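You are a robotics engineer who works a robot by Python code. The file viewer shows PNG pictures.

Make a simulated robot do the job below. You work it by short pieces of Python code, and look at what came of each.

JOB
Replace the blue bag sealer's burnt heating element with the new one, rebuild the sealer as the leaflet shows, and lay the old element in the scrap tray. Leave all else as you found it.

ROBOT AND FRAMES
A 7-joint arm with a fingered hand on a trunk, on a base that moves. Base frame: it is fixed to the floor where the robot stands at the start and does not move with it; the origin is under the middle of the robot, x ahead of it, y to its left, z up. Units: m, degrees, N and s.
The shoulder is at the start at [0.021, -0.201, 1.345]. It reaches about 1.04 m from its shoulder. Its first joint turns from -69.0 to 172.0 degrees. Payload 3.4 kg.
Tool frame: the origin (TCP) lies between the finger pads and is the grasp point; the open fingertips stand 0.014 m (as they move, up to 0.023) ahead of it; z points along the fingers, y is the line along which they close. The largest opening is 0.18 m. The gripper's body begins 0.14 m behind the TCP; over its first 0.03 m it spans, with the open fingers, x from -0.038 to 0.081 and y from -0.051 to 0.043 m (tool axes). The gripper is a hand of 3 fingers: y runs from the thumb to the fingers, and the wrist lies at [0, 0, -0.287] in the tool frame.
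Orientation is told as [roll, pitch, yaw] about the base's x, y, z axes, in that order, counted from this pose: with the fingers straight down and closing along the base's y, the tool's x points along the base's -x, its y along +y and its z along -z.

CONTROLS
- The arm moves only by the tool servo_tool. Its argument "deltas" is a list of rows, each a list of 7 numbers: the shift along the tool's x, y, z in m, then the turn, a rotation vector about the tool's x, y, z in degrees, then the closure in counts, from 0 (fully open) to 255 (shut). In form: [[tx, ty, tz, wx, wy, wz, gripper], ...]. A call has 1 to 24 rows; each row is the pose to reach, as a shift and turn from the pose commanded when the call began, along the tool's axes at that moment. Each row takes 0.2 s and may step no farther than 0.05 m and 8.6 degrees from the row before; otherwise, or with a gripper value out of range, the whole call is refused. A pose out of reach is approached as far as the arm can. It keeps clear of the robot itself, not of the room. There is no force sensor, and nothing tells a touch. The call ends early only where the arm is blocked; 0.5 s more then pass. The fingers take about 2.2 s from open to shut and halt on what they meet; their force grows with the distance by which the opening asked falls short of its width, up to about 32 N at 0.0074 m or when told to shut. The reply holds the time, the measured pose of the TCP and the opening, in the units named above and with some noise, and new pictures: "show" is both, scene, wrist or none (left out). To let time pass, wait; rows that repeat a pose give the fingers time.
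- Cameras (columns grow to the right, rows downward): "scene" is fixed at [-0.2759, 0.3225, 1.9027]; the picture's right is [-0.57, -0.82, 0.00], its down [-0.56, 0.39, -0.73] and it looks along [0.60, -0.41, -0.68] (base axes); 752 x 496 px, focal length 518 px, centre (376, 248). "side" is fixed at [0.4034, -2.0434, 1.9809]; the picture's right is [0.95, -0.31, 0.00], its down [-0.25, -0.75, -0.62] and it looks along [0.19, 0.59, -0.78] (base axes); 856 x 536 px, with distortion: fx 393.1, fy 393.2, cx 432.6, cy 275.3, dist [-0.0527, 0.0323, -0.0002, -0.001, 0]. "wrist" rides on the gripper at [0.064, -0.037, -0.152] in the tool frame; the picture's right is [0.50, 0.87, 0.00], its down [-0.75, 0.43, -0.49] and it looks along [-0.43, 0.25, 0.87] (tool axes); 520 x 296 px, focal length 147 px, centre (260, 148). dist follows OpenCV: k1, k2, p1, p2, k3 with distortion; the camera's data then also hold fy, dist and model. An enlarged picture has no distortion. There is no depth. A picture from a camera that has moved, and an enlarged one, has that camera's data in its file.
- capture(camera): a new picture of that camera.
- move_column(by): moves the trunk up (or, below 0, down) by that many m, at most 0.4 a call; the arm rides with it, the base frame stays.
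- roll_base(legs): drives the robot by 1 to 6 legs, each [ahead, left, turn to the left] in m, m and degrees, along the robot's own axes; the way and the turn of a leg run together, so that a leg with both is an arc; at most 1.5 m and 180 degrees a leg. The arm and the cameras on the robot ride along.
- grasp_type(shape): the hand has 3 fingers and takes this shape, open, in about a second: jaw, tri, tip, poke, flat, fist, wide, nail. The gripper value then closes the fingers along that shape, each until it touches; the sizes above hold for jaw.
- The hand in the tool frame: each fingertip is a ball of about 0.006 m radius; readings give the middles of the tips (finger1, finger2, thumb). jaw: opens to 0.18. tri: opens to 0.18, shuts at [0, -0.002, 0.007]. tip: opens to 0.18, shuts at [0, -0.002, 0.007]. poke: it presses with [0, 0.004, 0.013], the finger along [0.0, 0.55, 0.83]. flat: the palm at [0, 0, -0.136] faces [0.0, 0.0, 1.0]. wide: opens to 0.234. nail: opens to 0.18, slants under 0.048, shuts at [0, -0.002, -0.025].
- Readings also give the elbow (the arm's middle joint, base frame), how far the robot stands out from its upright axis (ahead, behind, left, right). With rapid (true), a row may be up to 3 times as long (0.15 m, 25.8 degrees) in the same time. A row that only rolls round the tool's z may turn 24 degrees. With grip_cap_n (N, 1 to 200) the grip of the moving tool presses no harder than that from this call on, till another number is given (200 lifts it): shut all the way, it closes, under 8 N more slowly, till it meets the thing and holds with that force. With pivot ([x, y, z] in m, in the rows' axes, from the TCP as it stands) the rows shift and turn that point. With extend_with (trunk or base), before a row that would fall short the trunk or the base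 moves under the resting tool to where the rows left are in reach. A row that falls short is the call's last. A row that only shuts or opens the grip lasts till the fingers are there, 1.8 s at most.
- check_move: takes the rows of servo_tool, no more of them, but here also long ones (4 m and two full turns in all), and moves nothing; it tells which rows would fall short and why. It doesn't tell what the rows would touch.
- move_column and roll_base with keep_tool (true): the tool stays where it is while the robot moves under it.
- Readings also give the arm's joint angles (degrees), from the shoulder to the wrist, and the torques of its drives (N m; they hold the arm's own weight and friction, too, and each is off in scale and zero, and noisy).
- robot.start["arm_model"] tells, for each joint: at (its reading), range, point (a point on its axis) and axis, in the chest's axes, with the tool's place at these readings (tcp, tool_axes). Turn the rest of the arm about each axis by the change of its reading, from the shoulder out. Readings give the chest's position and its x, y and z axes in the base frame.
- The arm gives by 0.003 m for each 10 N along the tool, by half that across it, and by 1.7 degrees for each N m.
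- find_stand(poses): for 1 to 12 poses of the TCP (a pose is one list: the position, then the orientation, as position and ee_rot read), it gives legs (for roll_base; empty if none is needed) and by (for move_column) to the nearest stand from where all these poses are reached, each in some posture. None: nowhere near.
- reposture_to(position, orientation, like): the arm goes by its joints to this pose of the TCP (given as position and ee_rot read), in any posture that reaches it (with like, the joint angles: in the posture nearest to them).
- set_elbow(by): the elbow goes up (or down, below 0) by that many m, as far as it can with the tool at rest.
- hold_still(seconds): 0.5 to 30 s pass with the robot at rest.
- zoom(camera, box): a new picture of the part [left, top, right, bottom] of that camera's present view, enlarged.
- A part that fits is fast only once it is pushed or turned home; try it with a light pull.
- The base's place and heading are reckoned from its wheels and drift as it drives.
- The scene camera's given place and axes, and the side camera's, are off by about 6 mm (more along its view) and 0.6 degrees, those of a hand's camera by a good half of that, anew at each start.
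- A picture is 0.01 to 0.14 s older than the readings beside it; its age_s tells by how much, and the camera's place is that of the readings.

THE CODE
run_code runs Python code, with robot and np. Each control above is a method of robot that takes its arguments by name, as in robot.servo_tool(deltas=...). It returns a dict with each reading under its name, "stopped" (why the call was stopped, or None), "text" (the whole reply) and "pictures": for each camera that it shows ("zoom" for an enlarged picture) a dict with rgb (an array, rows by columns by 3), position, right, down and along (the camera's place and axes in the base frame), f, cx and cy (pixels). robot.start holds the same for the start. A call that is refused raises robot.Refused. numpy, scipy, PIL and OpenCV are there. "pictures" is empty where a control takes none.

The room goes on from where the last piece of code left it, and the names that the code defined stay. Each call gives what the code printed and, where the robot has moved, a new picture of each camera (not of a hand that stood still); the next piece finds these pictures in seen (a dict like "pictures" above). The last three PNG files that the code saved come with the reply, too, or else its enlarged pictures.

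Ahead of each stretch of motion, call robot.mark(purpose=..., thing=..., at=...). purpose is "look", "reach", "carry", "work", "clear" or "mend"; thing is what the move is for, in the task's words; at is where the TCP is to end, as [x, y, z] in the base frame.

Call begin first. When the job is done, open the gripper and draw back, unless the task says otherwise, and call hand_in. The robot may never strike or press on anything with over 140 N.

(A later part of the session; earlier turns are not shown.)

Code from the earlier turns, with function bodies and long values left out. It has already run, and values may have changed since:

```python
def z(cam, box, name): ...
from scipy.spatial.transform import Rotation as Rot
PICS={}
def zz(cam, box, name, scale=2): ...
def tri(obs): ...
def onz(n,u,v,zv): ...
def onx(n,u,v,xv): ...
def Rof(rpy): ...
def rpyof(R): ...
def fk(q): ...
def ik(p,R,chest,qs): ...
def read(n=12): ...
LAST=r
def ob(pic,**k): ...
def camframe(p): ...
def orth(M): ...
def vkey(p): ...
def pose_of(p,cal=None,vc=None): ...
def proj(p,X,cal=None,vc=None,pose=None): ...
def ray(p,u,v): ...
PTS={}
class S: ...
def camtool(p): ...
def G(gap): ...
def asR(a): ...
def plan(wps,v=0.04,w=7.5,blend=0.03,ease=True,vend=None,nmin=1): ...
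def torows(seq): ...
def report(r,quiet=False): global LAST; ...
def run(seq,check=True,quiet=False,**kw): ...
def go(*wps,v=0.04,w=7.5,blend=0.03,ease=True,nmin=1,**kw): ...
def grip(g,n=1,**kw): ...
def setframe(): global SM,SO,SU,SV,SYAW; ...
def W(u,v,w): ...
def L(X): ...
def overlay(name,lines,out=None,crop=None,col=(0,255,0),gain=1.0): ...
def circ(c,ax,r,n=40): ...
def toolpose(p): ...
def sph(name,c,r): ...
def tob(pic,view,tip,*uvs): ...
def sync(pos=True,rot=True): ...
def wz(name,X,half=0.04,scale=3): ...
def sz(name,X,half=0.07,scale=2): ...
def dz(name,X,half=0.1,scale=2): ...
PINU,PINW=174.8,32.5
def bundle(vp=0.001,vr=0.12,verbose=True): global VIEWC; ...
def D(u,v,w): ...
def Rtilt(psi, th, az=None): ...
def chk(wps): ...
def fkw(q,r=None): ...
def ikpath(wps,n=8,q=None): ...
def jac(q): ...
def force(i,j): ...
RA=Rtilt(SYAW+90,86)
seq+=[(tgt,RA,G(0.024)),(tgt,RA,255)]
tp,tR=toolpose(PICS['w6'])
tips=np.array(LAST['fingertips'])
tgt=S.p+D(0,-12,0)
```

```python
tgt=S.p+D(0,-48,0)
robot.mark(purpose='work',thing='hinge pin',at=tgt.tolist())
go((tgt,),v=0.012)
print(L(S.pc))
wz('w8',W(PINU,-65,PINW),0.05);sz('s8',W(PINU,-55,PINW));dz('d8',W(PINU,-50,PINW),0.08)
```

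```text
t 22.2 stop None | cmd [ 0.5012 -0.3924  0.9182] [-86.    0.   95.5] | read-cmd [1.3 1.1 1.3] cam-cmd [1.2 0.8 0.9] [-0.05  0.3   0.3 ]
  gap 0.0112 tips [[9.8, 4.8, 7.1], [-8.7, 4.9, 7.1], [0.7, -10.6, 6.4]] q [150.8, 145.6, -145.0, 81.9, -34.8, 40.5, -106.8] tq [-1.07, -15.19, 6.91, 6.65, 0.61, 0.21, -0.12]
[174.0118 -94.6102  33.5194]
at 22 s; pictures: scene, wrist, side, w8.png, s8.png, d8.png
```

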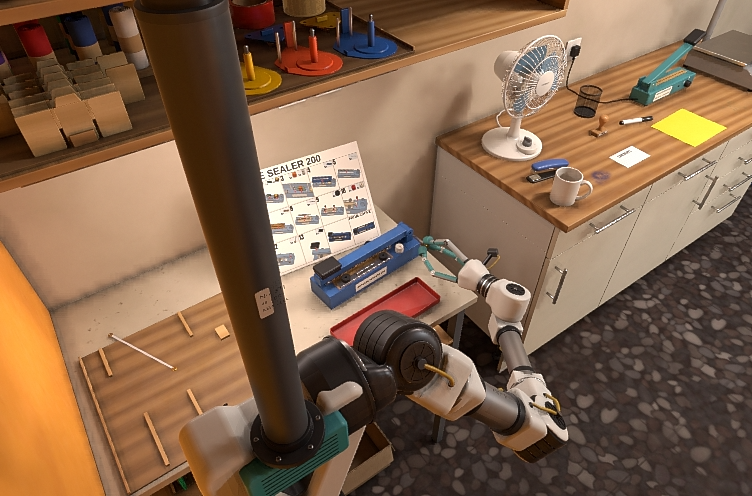

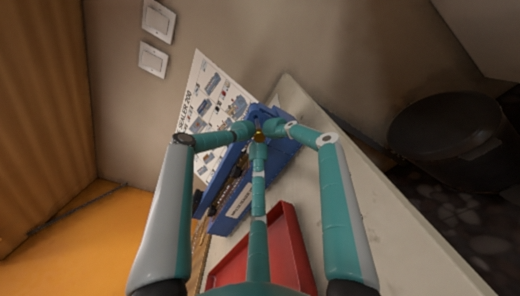

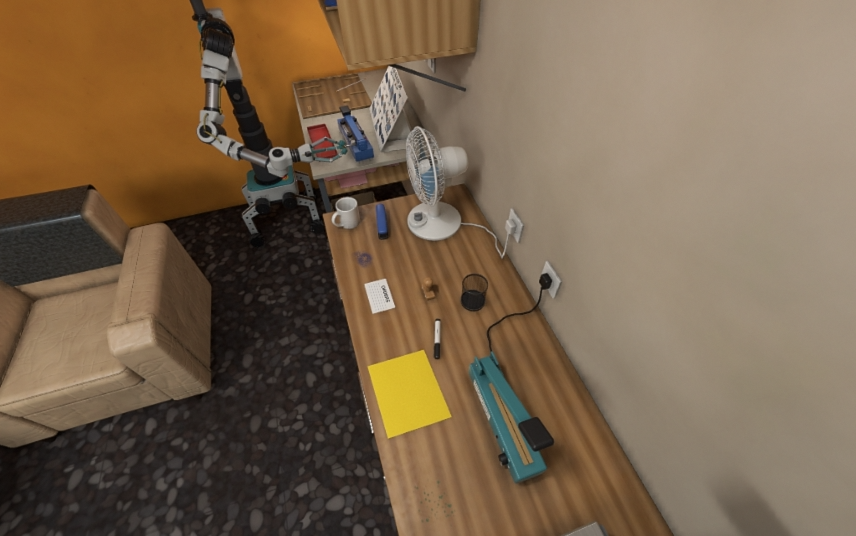

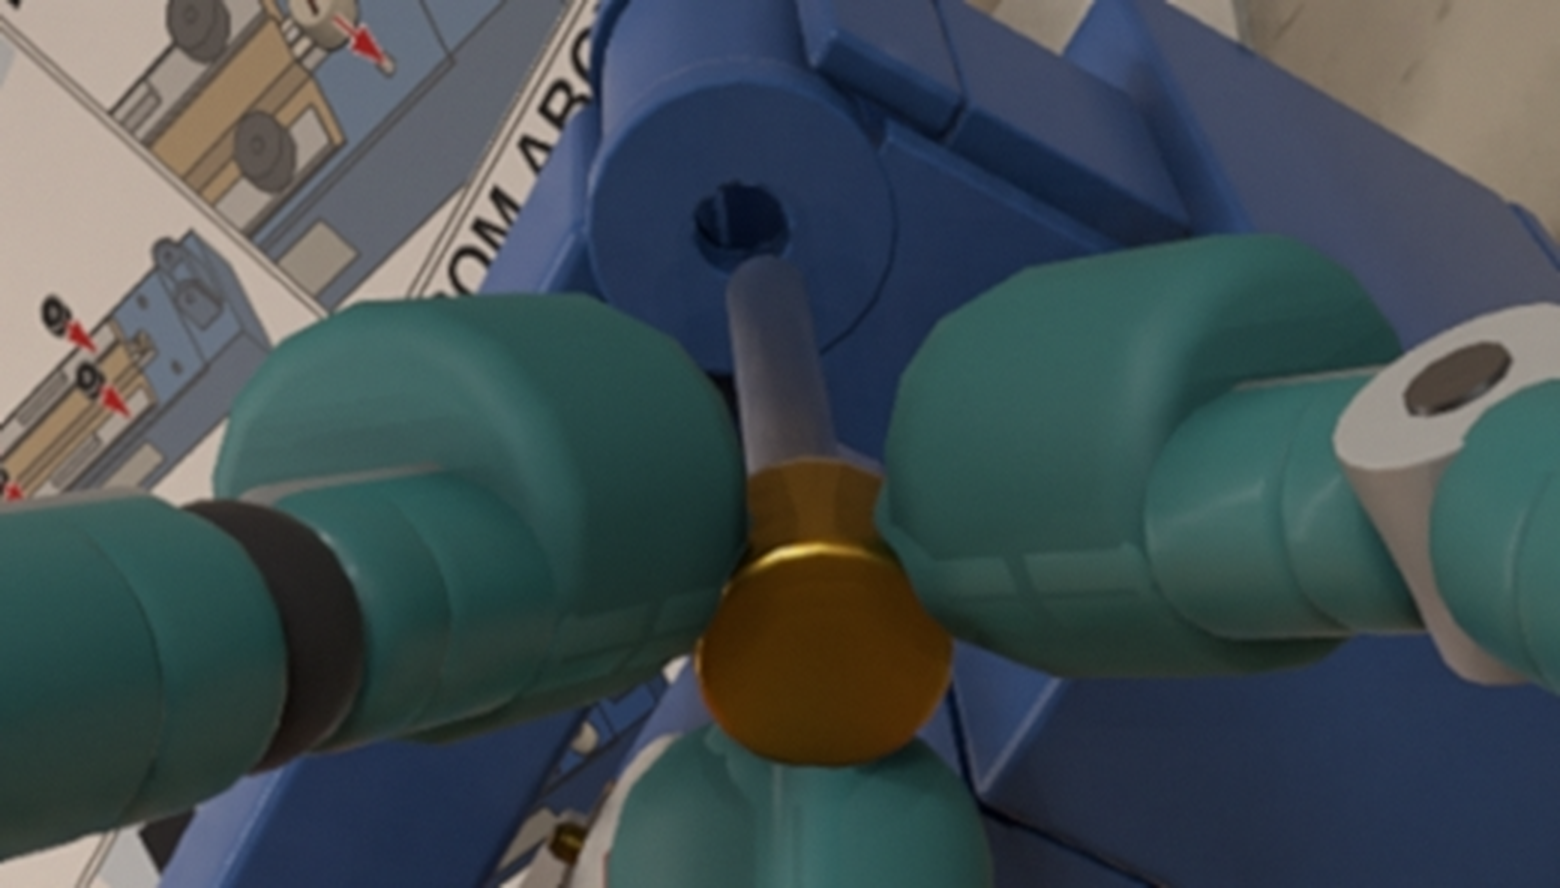

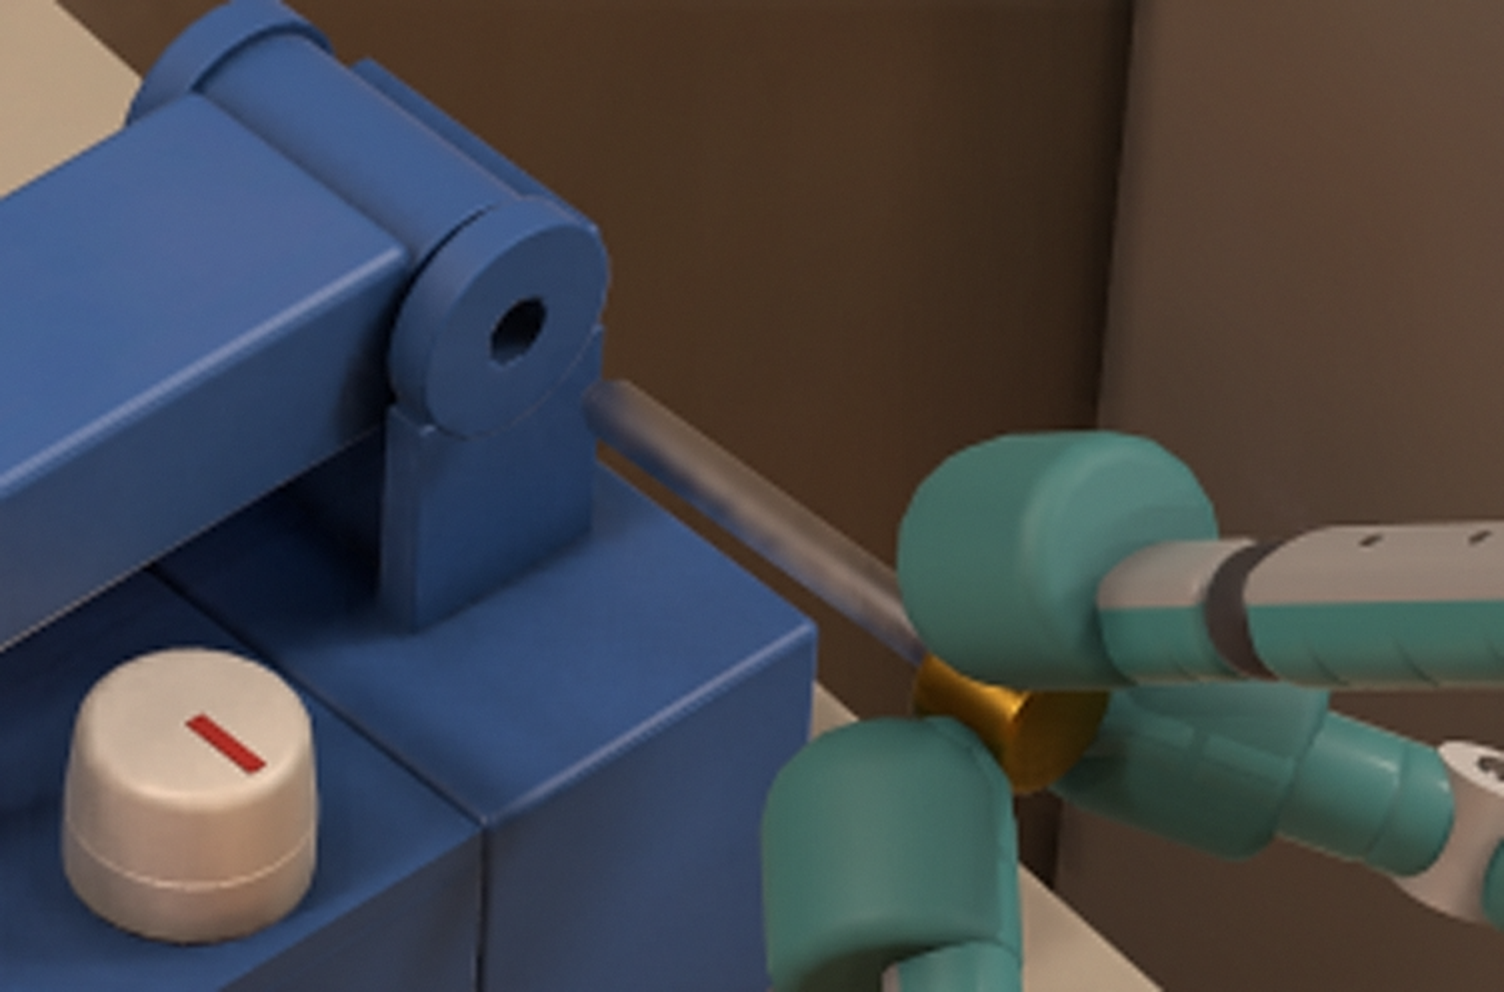

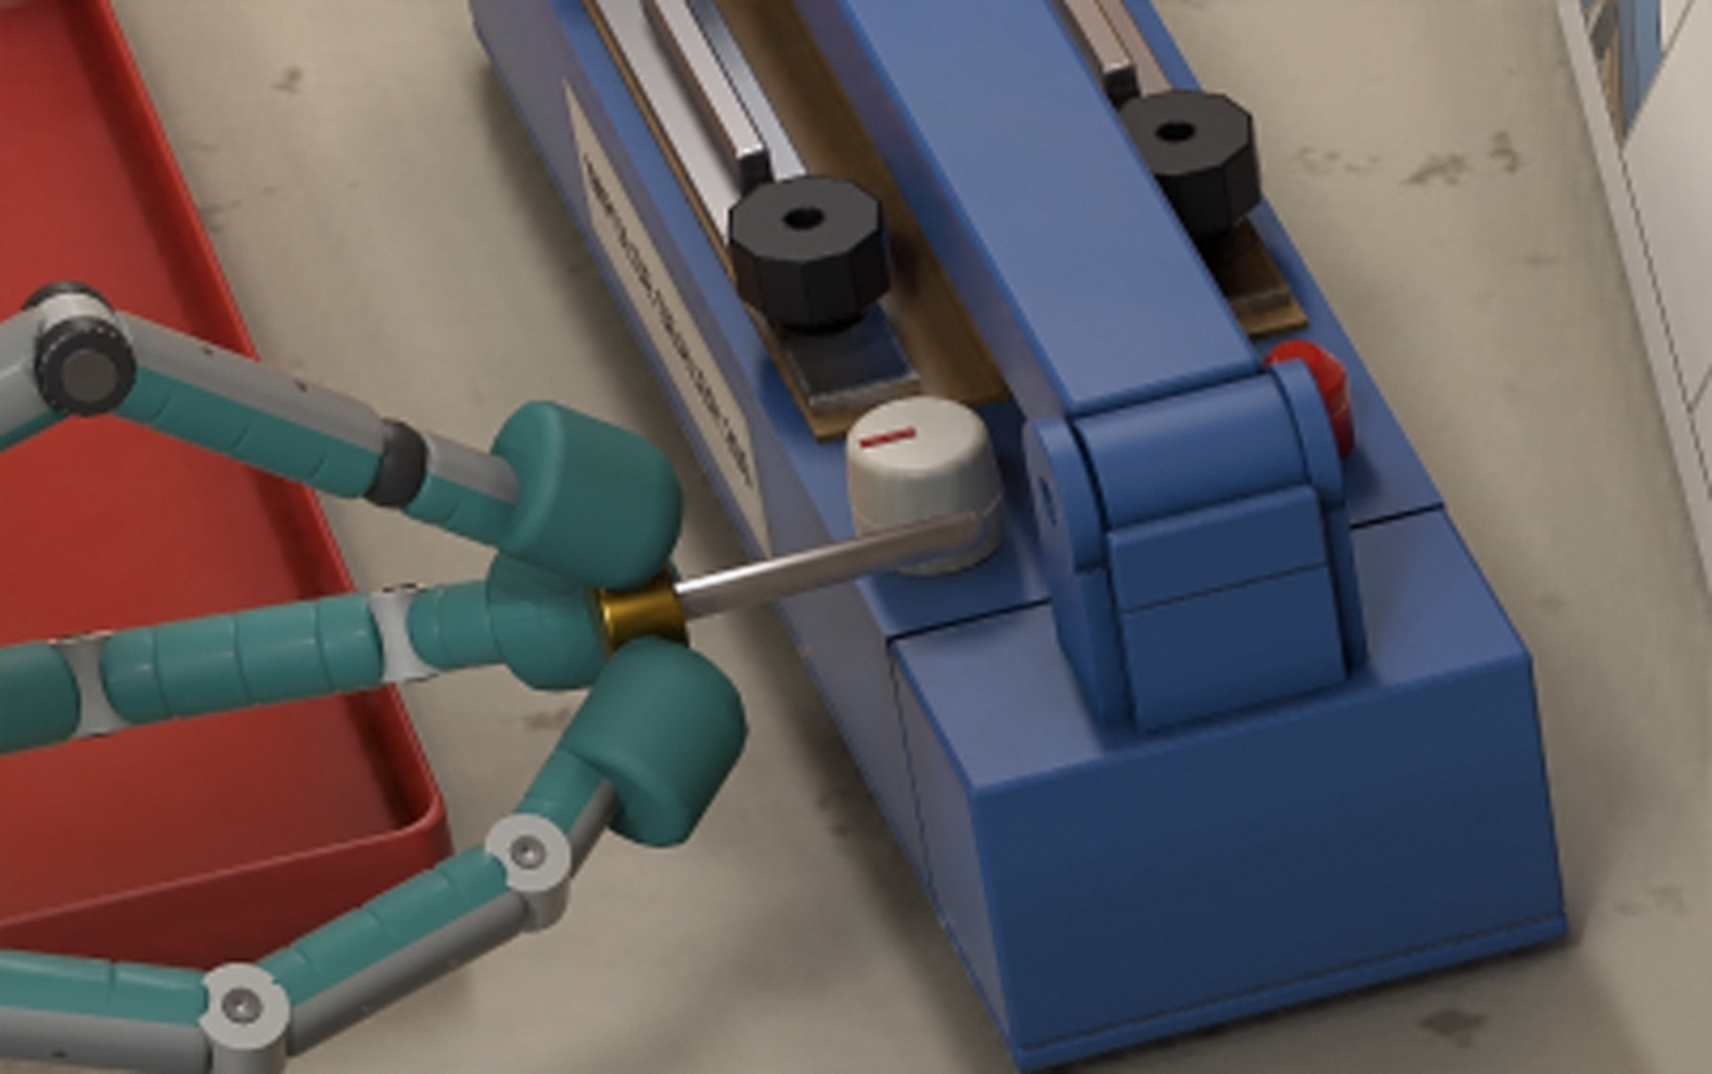

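```python
ob('s8',hole=(518,331),seamt=(482,822),cFRt=(815,626),dialm=(226,743))
ob('w8',hole=(742,228),seamt=(982,806))
ob('d8',hole=(1048,500),seamt=(889,638),cFRt=(975,795),cBRt=(1531,653),nFR=(803,217),nBR=(1176,131),dialm=(887,438),cFRb=(1018,1070))
ob('s8',ptip=(603,402),pend=(1057,728));ob('w8',ptip=(763,285),pend=(826,660));ob('d8',ptip=(972,527),pend=(598,622))
bundle();setframe();print(SO,SYAW)
for n in ('hole','pinend','ptip','pend','g1a','g2a','g2b','bFR','e1','e2','r1a','r1b','r2a','r2b','r3a','r3b','r4a','r4b','blk2','blk3'): print(n,PTS[n],L(PTS[n]).round(1))
tp,tR=toolpose(PICS['w8']);PT_TIP=tR.T@(PTS['ptip']-tp);PT_END=tR.T@(PTS['pend']-tp);print(PT_TIP,PT_END)
zb=PTS['e2'][2]-0.0015
print([onz('d1',u,v,PTS['g1a'][2]) for u,v in [(848,851),(1008,757),(862,874),(1024,779)]],onz('d1',867,891,zb))
RG=Rtilt(181.2,64,91.2)
wps=[([0.47,-0.28,0.97],Rtilt(115,72,25)),([0.42,-0.05,0.955],Rtilt(160,66,70)),([0.401,0.09,0.885],RG)]
ikpath(wps,12);chk(wps)
```

```text
rms px 1.12 outl []
tips mm [ 0.5  0.6  0.6 -0.5 -0.4  0.6  0.6  0.2  0.1 -0.   0.1  0.5  0.3  0.5  0.1 -0.4 -0.2 -0.1 -0.2 -0.5  0.2  0.2  0.  -0.1 -0.1 -0.3 -0.3 -0.5  0.8 -0.3 -0.5
 -0.4  0.2  0.5 -0.1  0.1 -0.4]
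scene [-0.9 -0.6 -2.1] [-0.3   0.15  0.04] sd [4.3 5.1 4.4]
side [-2.6 -6.3 -0.9] [-0.22  0.13 -0.17] sd [4.4 4.2 6.3]
wrist [ 1.5  0.2 -2.6] [-0.1   0.05  0.27] sd [0.5 0.4 0.7]
views [[1.5, 0.0, -0.7, -0.0, -0.04, -0.05], [-0.7, -0.1, 0.1, 0.01, 0.04, -0.08], [-0.4, 0.2, 0.7, 0.01, -0.02, 0.07], [0.7, -0.2, -0.0, 0.05, -0.01, 0.01], [-0.9, -0.0, -0.1, -0.02, 0.06, 0.03]]
pt sd [0.76 0.86 0.77]
[ 0.5796 -0.2094  0.8855] 5.442159333421411
hole [ 0.5747 -0.3851  0.9192] [174.5 -21.6  33.7]
pinend [ 0.5632 -0.3864  0.918 ] [174.6 -33.2  32.5]
ptip [ 0.5629 -0.3866  0.9182] [174.8 -33.4  32.7]
pend [ 0.5035 -0.3936  0.918 ] [176.2 -93.2  32.5]
g1a [0.4035 0.1836 0.8439] [-407.9 -138.   -41.6]
g2a [0.3939 0.1834 0.8438] [-408.7 -147.6  -41.7]
g2b [0.3955 0.1285 0.8441] [-353.8 -151.3  -41.4]
bFR [0.3516 0.0772 0.8437] [-307.  -199.8  -41.7]
e1 [0.7704 0.4203 0.8355] [-608.8  249.7  -50. ]
e2 [0.5791 0.3215 0.8364] [-528.5   49.8  -49.1]
r1a [0.7405 0.2533 0.8418] [-445.4  204.   -43.6]
r1b [0.6467 0.2518 0.8428] [-452.7  110.5  -42.7]
r2a [0.7354 0.4528 0.8422] [-644.4  217.9  -43.3]
r2b [0.6421 0.4505 0.8427] [-651.   124.8  -42.8]
r3a [0.5003 0.3127 0.8421] [-527.3  -29.5  -43.4]
r3b [0.3569 0.3102 0.8421] [-538.4 -172.4  -43.4]
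r4a [0.4975 0.4125 0.8423] [-626.9  -22.7  -43.2]
r4b [0.3547 0.4101 0.8417] [-638.1 -165.1  -43.8]
blk2 [0.6317 0.1719 0.8448] [-374.7   88.   -40.7]
blk3 [0.5896 0.1719 0.8483] [-378.7   46.1  -37.2]
[ 0.0009 -0.0041  0.0591] [ 0.0019  0.0005 -0.0006]
[array([0.4035, 0.1836, 0.8439]), array([0.4054, 0.129 , 0.8439]), array([0.394 , 0.1835, 0.8439]), array([0.3957, 0.1285, 0.8439])] [0.3936 0.1836 0.8349]
[ 0.47 -0.28  0.97] [ 130.  133. -138.   97.  -40.   45.  -92.] 0.0 elbow [-0.1  -0.25  1.09]
[ 0.42  -0.05   0.955] [ 115.  108. -147.  107.  -29.   55. -110.] 0.0 elbow [-0.   -0.33  1.2 ]
[0.401 0.09  0.885] [  95.   77. -146.  111.  -10.   43. -135.] 0.0 elbow [ 0.18 -0.32  1.24]
every row is in reach
fingertips at the last pose, as now bent (base frame): [[0.41, 0.095, 0.877], [0.391, 0.095, 0.877], [0.4, 0.102, 0.891]]
at 22 s; pictures: scene, wrist, side
```

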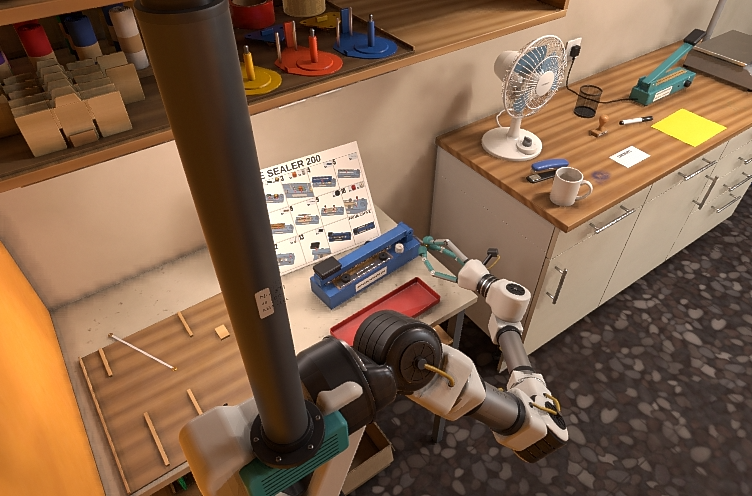

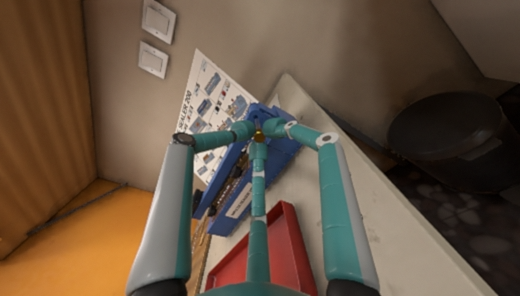

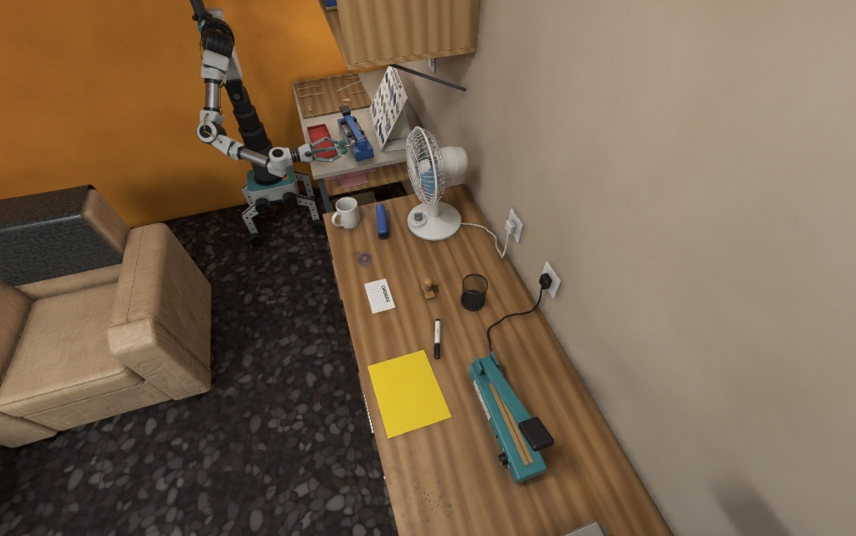

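```python
RG=Rtilt(181.9,60,91.9)
pe=np.array([0.4007,0.1235,0.883]);tgt=pe-RG@PT_END
print(tgt,tgt+RG@PT_TIP)
robot.mark(purpose='carry',thing='hinge pin',at=[0.399,0.124,0.856])
go(([0.47,-0.28,0.97],Rtilt(115,72,25)),([0.42,-0.05,0.955],Rtilt(160,64,70)),([0.401,0.115,0.915],RG),(tgt,),v=[0.042,0.042,0.042,0.015],w=8,blend=0.05)
print(LAST['elbow'])
X=np.array([0.40,0.15,0.855])
wz('w9',X,0.06);dz('d9',X,0.1)
```

```text
[0.3988 0.1242 0.8831] [0.398  0.1774 0.8572]
t 26.3 stop None | cmd [0.3988 0.1242 0.8831] [ -60.     0.  -178.1] | read-cmd [-1.8  1.7  0.6] cam-cmd [-1.9  0.1 -0.2] [-0.16  0.34  0.13]
  gap 0.0117 tips [[10.5, 5.4, 6.9], [-8.9, 4.5, 6.8], [0.7, -10.6, 6.4]] q [77.8, 77.6, -123.5, 114.4, -26.2, 37.0, -117.2] tq [9.58, 3.74, 6.99, 3.67, 0.57, 0.4, -0.1]
[0.1778, -0.3221, 1.2243]
at 26 s; pictures: scene, wrist, side, w9.png, d9.png
```

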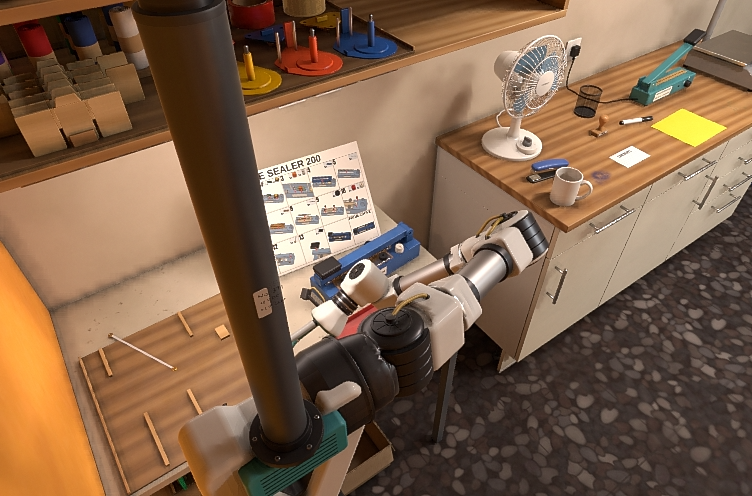

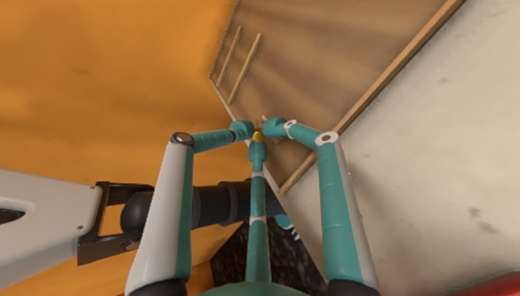

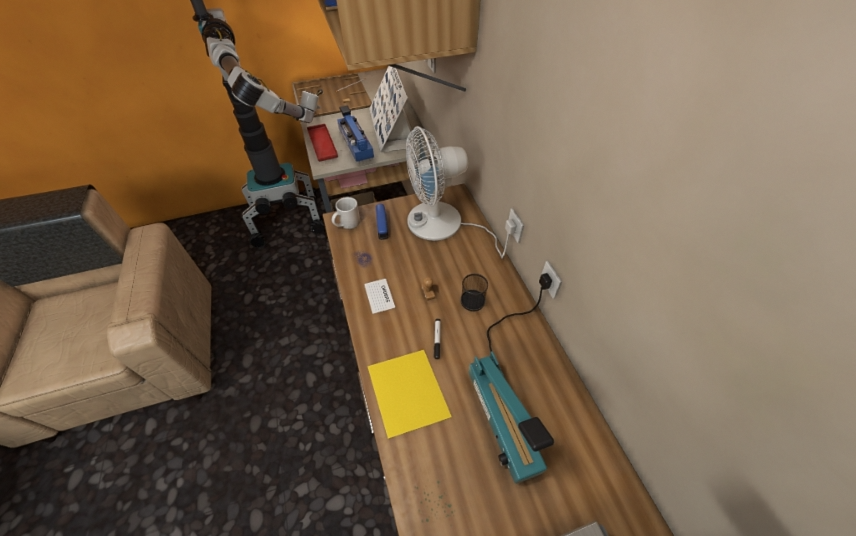

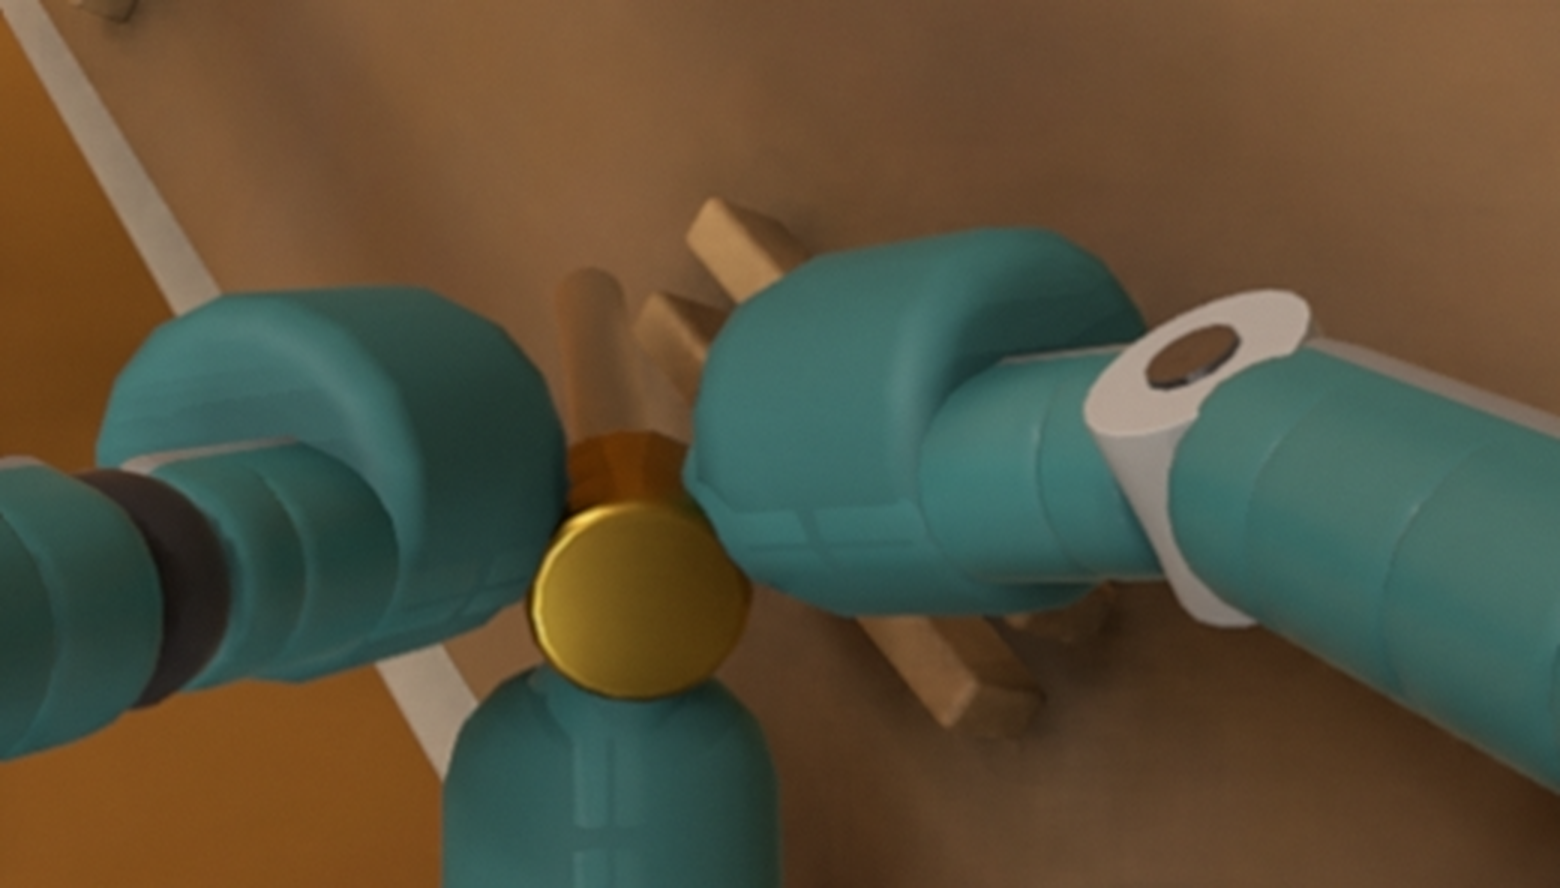

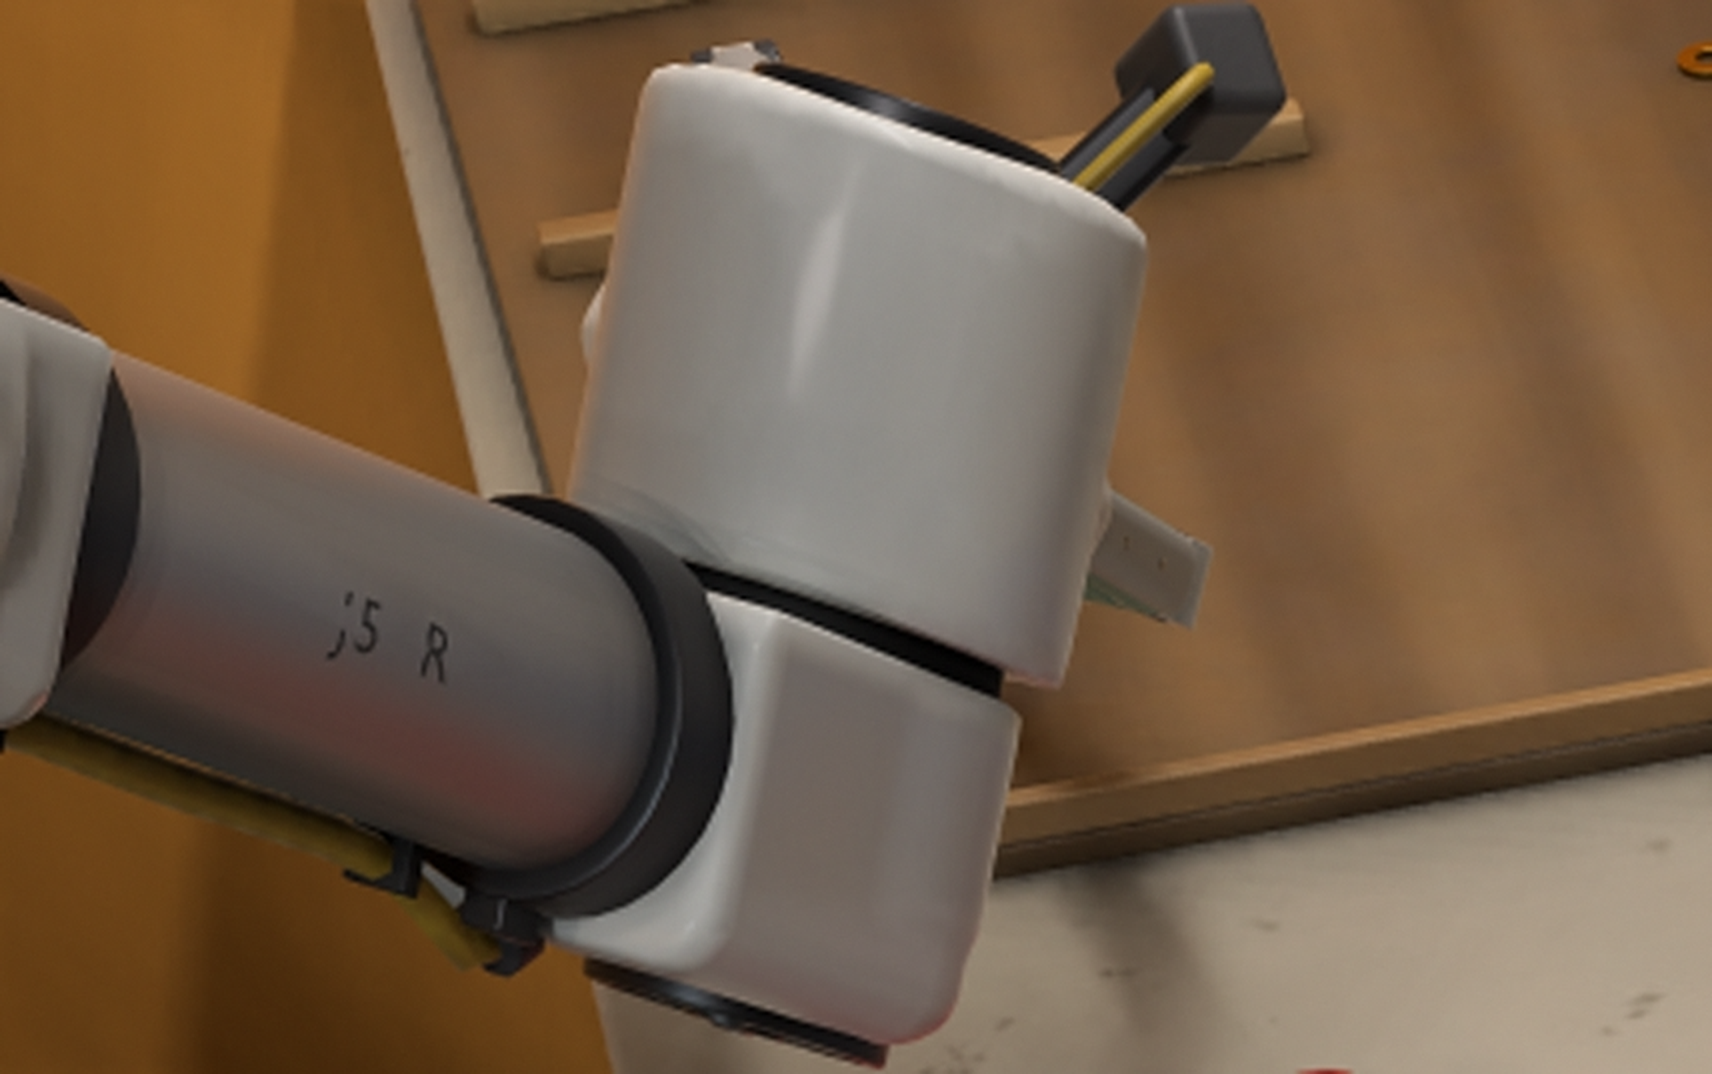

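```python
zz('wrist',[190,10,310,100],'w9b',3);zz('wrist',[250,150,350,210],'w9c',3)
for n in ('w9b','w9c'): overlay(n,[PTS[k] for k in PTS if PTS[k][1]>0],out=n,gain=1.3)
tp,tR=toolpose(PICS['w9'])
overlay('w9',[PTS[k] for k in ('g1a','g2a','g2b')]+[tp+tR@PT_TIP,tp+tR@PT_END],gain=1.3)
```

```text
at 26 s; pictures: w9b.png, w9c.png, w9_o.png
```

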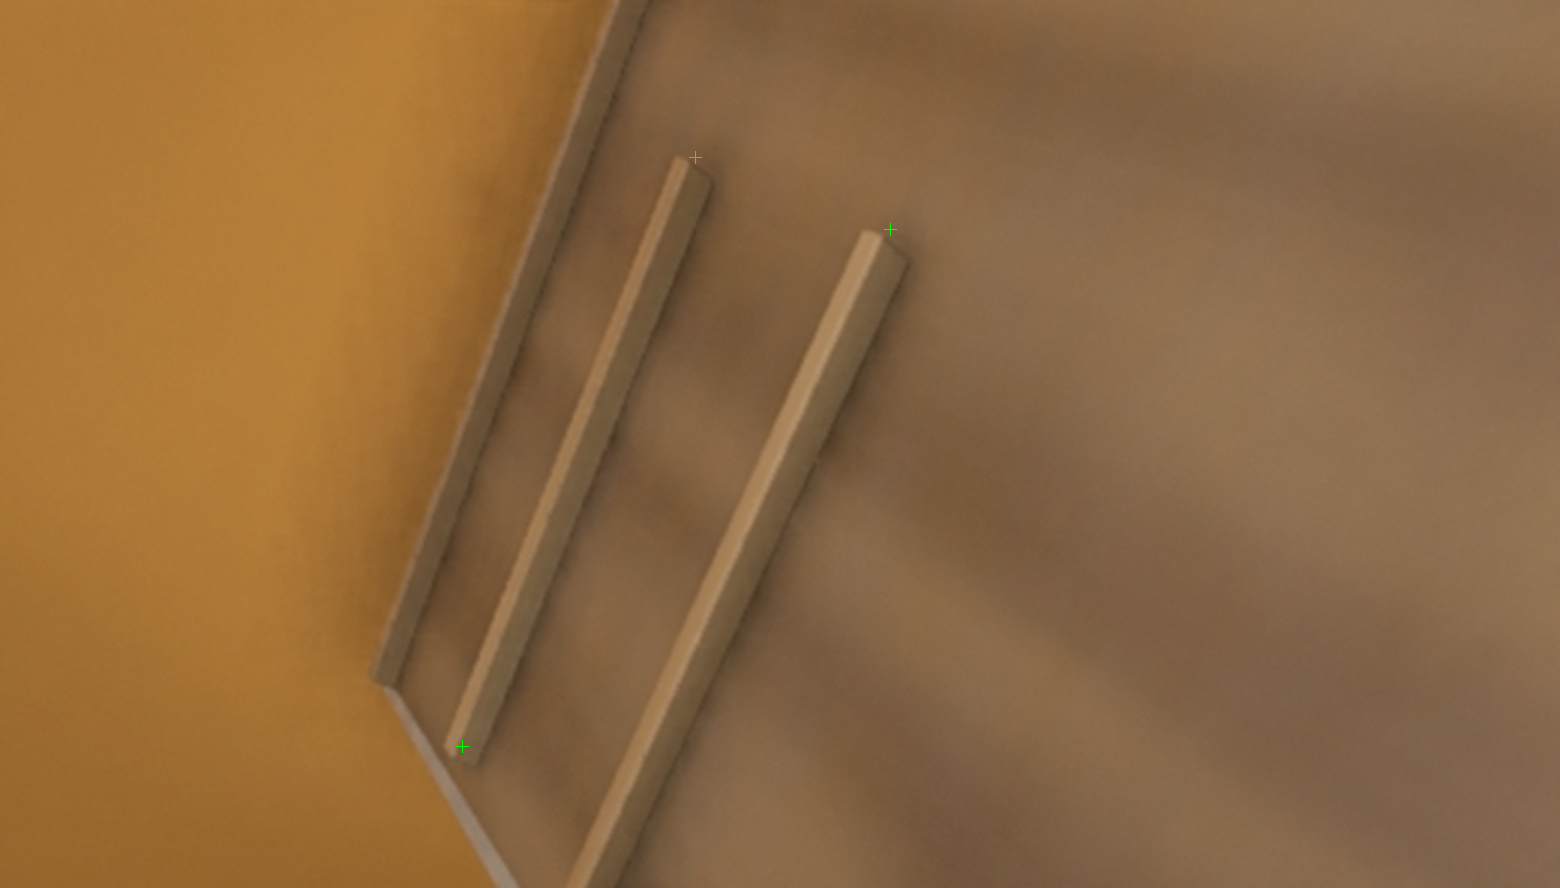

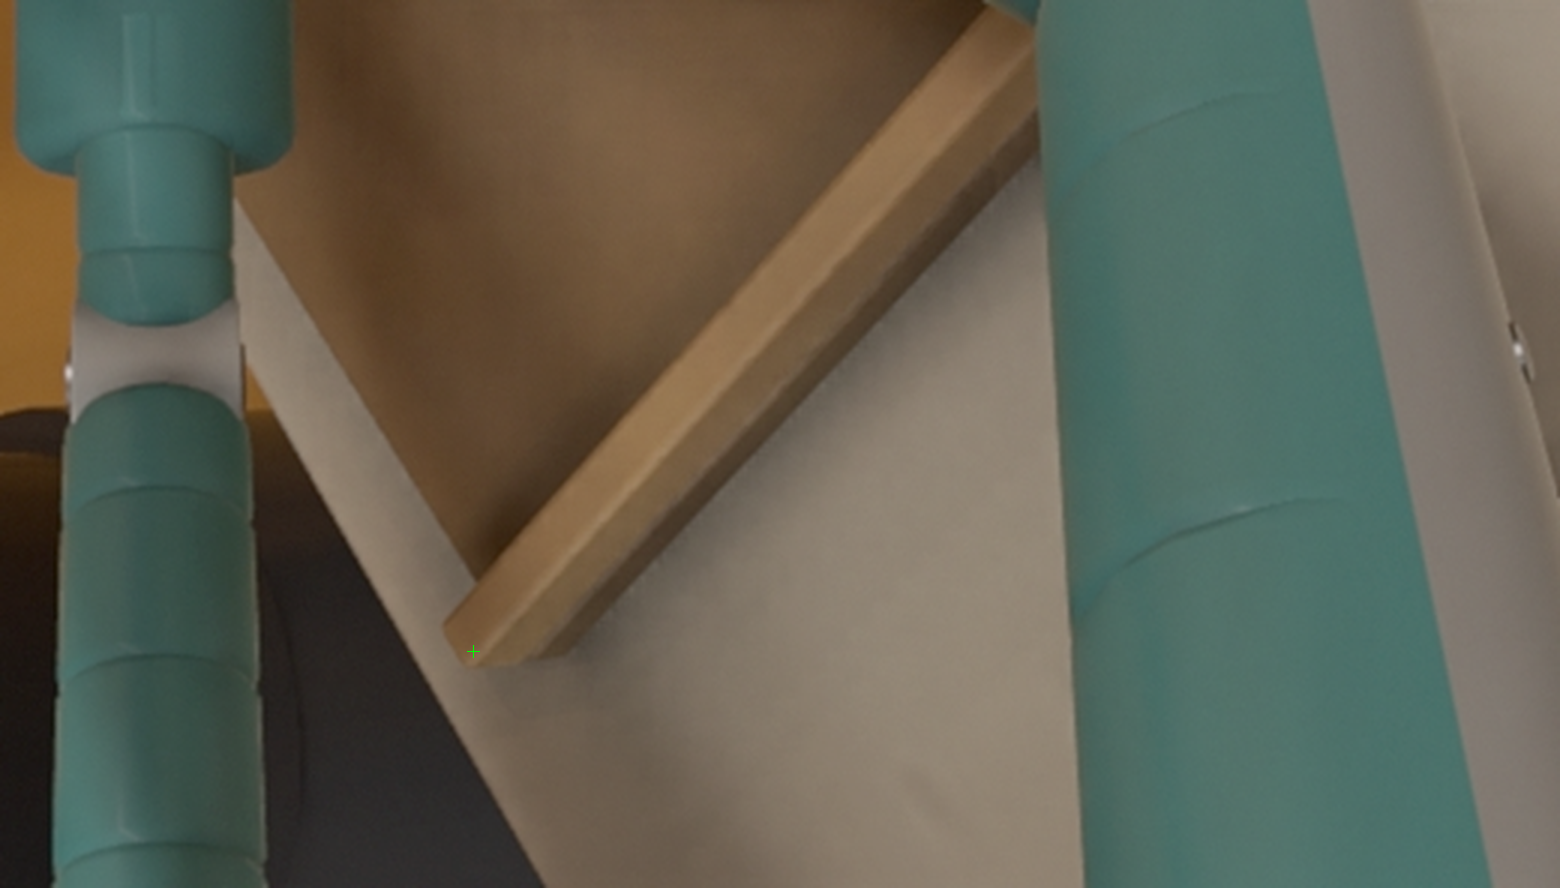

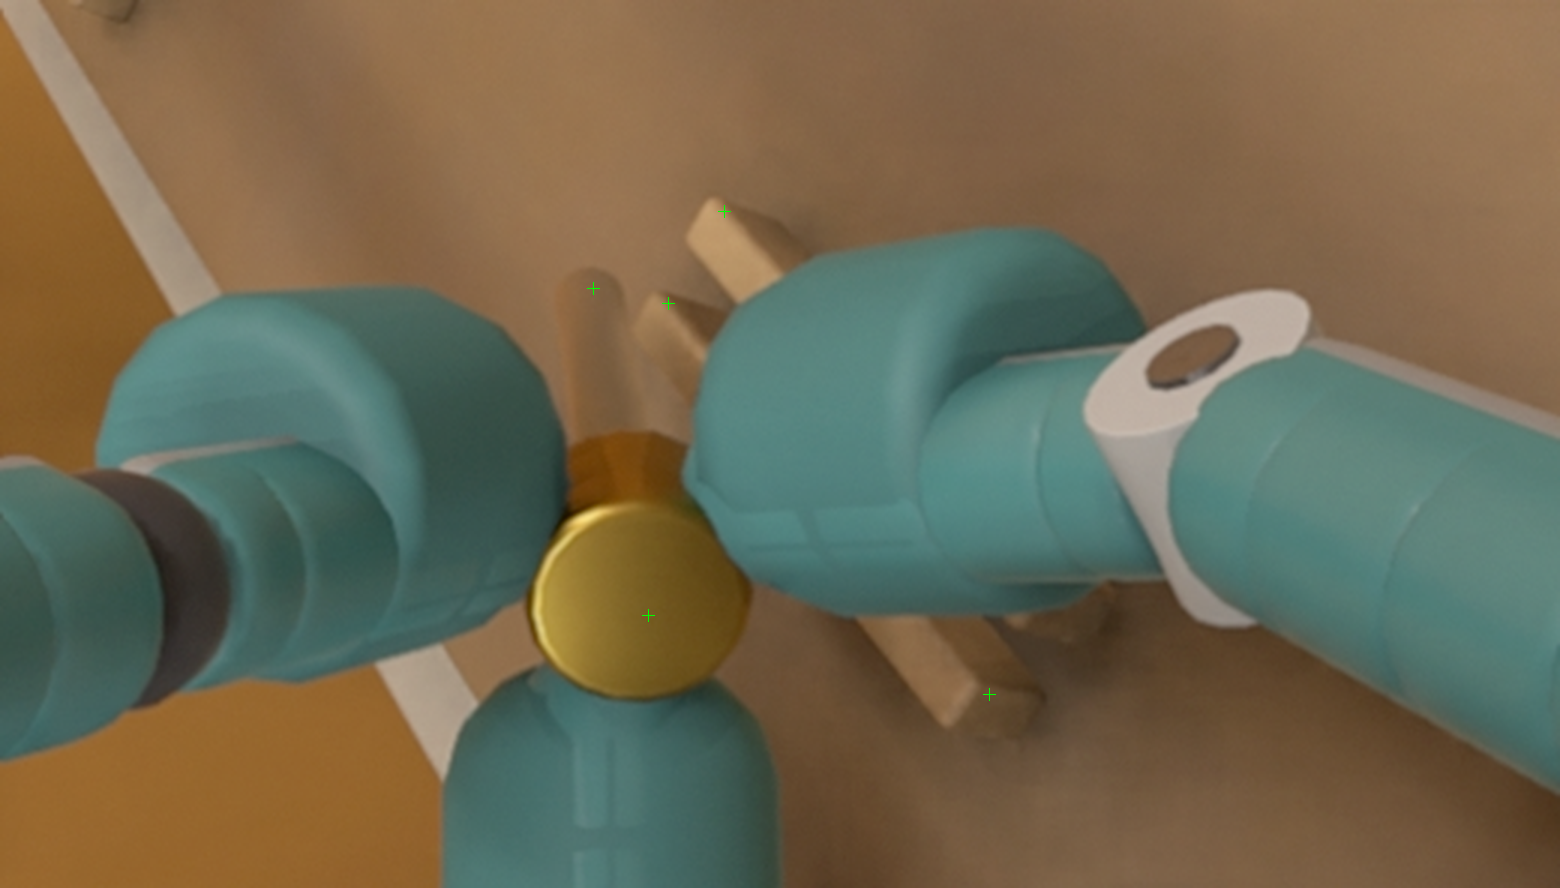

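```python
ob('w9',g1a=(703,219),g2a=(648,312),g2b=(962,705))
ob('w9b',r4a=(683,159),r3a=(874,233),r4b=(451,750))
ob('w9c',bFR=(458,648))
bundle();setframe()
for n in ('hole','g1a','g2a','g2b','bFR','e1','e2','r3a','r4a','r4b'): print(n,PTS[n],L(PTS[n]).round(1))
tp,tR=toolpose(PICS['w9'])
def onray(n,u,v,X):
    o,d=ray(n,u,v);return o+d*((X-o)@d)
tip=onray('w9',590,290,tp+tR@PT_TIP);end=onray('w9',639,600,tp+tR@PT_END)
print('tool',tp,S.p,'tip',tip,'end',end)
```

```text
rms px 1.11 outl []
tips mm [ 0.5  0.5  0.6 -0.5 -0.4  0.6  0.6  0.2  0.  -0.2  0.2  0.5  0.3  0.4  0.  -0.4 -0.2 -0.2 -0.2 -0.5  0.2  0.2 -0.  -0.1 -0.  -0.3 -0.3 -0.5  0.7 -0.3 -0.5
 -0.4  0.2  0.4 -0.1  0.1 -0.4]
scene [-0.4 -1.  -3.4] [-0.32  0.13  0.05] sd [4.  4.5 3.3]
side [-1.5 -4.9 -1.5] [-0.19  0.08 -0.13] sd [3.9 3.5 6. ]
wrist [ 1.2  0.  -2.7] [-0.14  0.13  0.32] sd [0.3 0.4 0.6]
views [[1.2, 0.1, -0.7, 0.0, -0.05, -0.05], [-0.9, -0.3, 0.2, 0.02, 0.04, -0.02], [-0.5, 0.2, 0.7, 0.04, -0.02, 0.09], [0.7, -0.0, -0.1, -0.05, 0.01, -0.04], [0.6, -0.1, -0.1, 0.03, -0.01, 0.02], [-1.0, 0.1, -0.1, -0.03, 0.07, 0.04]]
pt sd [0.61 0.62 0.66]
hole [ 0.5745 -0.385   0.9192] [174.6 -21.6  33.6]
g1a [0.4028 0.1841 0.8446] [-408.3 -138.4  -41. ]
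g2a [0.3931 0.1839 0.8445] [-409.  -148.   -41.1]
g2b [0.3945 0.1289 0.845 ] [-354.1 -151.9  -40.6]
bFR [0.3512 0.0781 0.844 ] [-307.7 -199.9  -41.6]
e1 [0.7703 0.421  0.8359] [-609.2  250.   -49.7]
e2 [0.5787 0.3221 0.8368] [-528.9   49.9  -48.8]
r3a [0.4992 0.3133 0.8436] [-527.8  -30.1  -42. ]
r4a [0.4967 0.4131 0.8436] [-627.4  -23.1  -42. ]
r4b [0.3537 0.4107 0.843 ] [-638.5 -165.8  -42.5]
tool [0.3976 0.1242 0.8828] [0.3988 0.1242 0.8831] tip [0.3963 0.1773 0.8567] end [0.4    0.1244 0.8833]
at 26 s; pictures: none, as the robot has not moved
```

```python
R1=Rot.from_rotvec([0,0,np.radians(-2.2)]).as_matrix()@S.R
p1=S.p+[-0.0003,0,-0.008];p2=S.p+[-0.0003,-0.0005,-0.026]
robot.mark(purpose='carry',thing='hinge pin',at=p2.tolist())
go((p1,R1),(p2,),v=0.004,ease=False,grip_cap_n=6)
print(force(-2,-1))
wz('w10',X,0.06)
```

```text
t 28.3 stop None | cmd [0.3985 0.1237 0.8571] [-60.    0.  179.7] | read-cmd [-0.   2.9  2.3] cam-cmd [-1.7 -0.8  0.1] [0.04 0.37 0.28]
  gap 0.0111 tips [[12.8, 4.6, 8.3], [-10.6, 3.1, 7.4], [0.4, -9.8, 5.6]] q [73.0, 76.7, -122.6, 113.5, -22.3, 33.9, -122.4] tq [9.44, 5.55, 6.06, 3.67, 0.14, 0.13, -0.04]
(array([ 1.8, -1.1, -0.7]), array([ 0.45,  1.05, -0.22,  0.66, -0.19, -0.26,  0.06]))
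at 28 s; pictures: scene, wrist, side, w10.png
```

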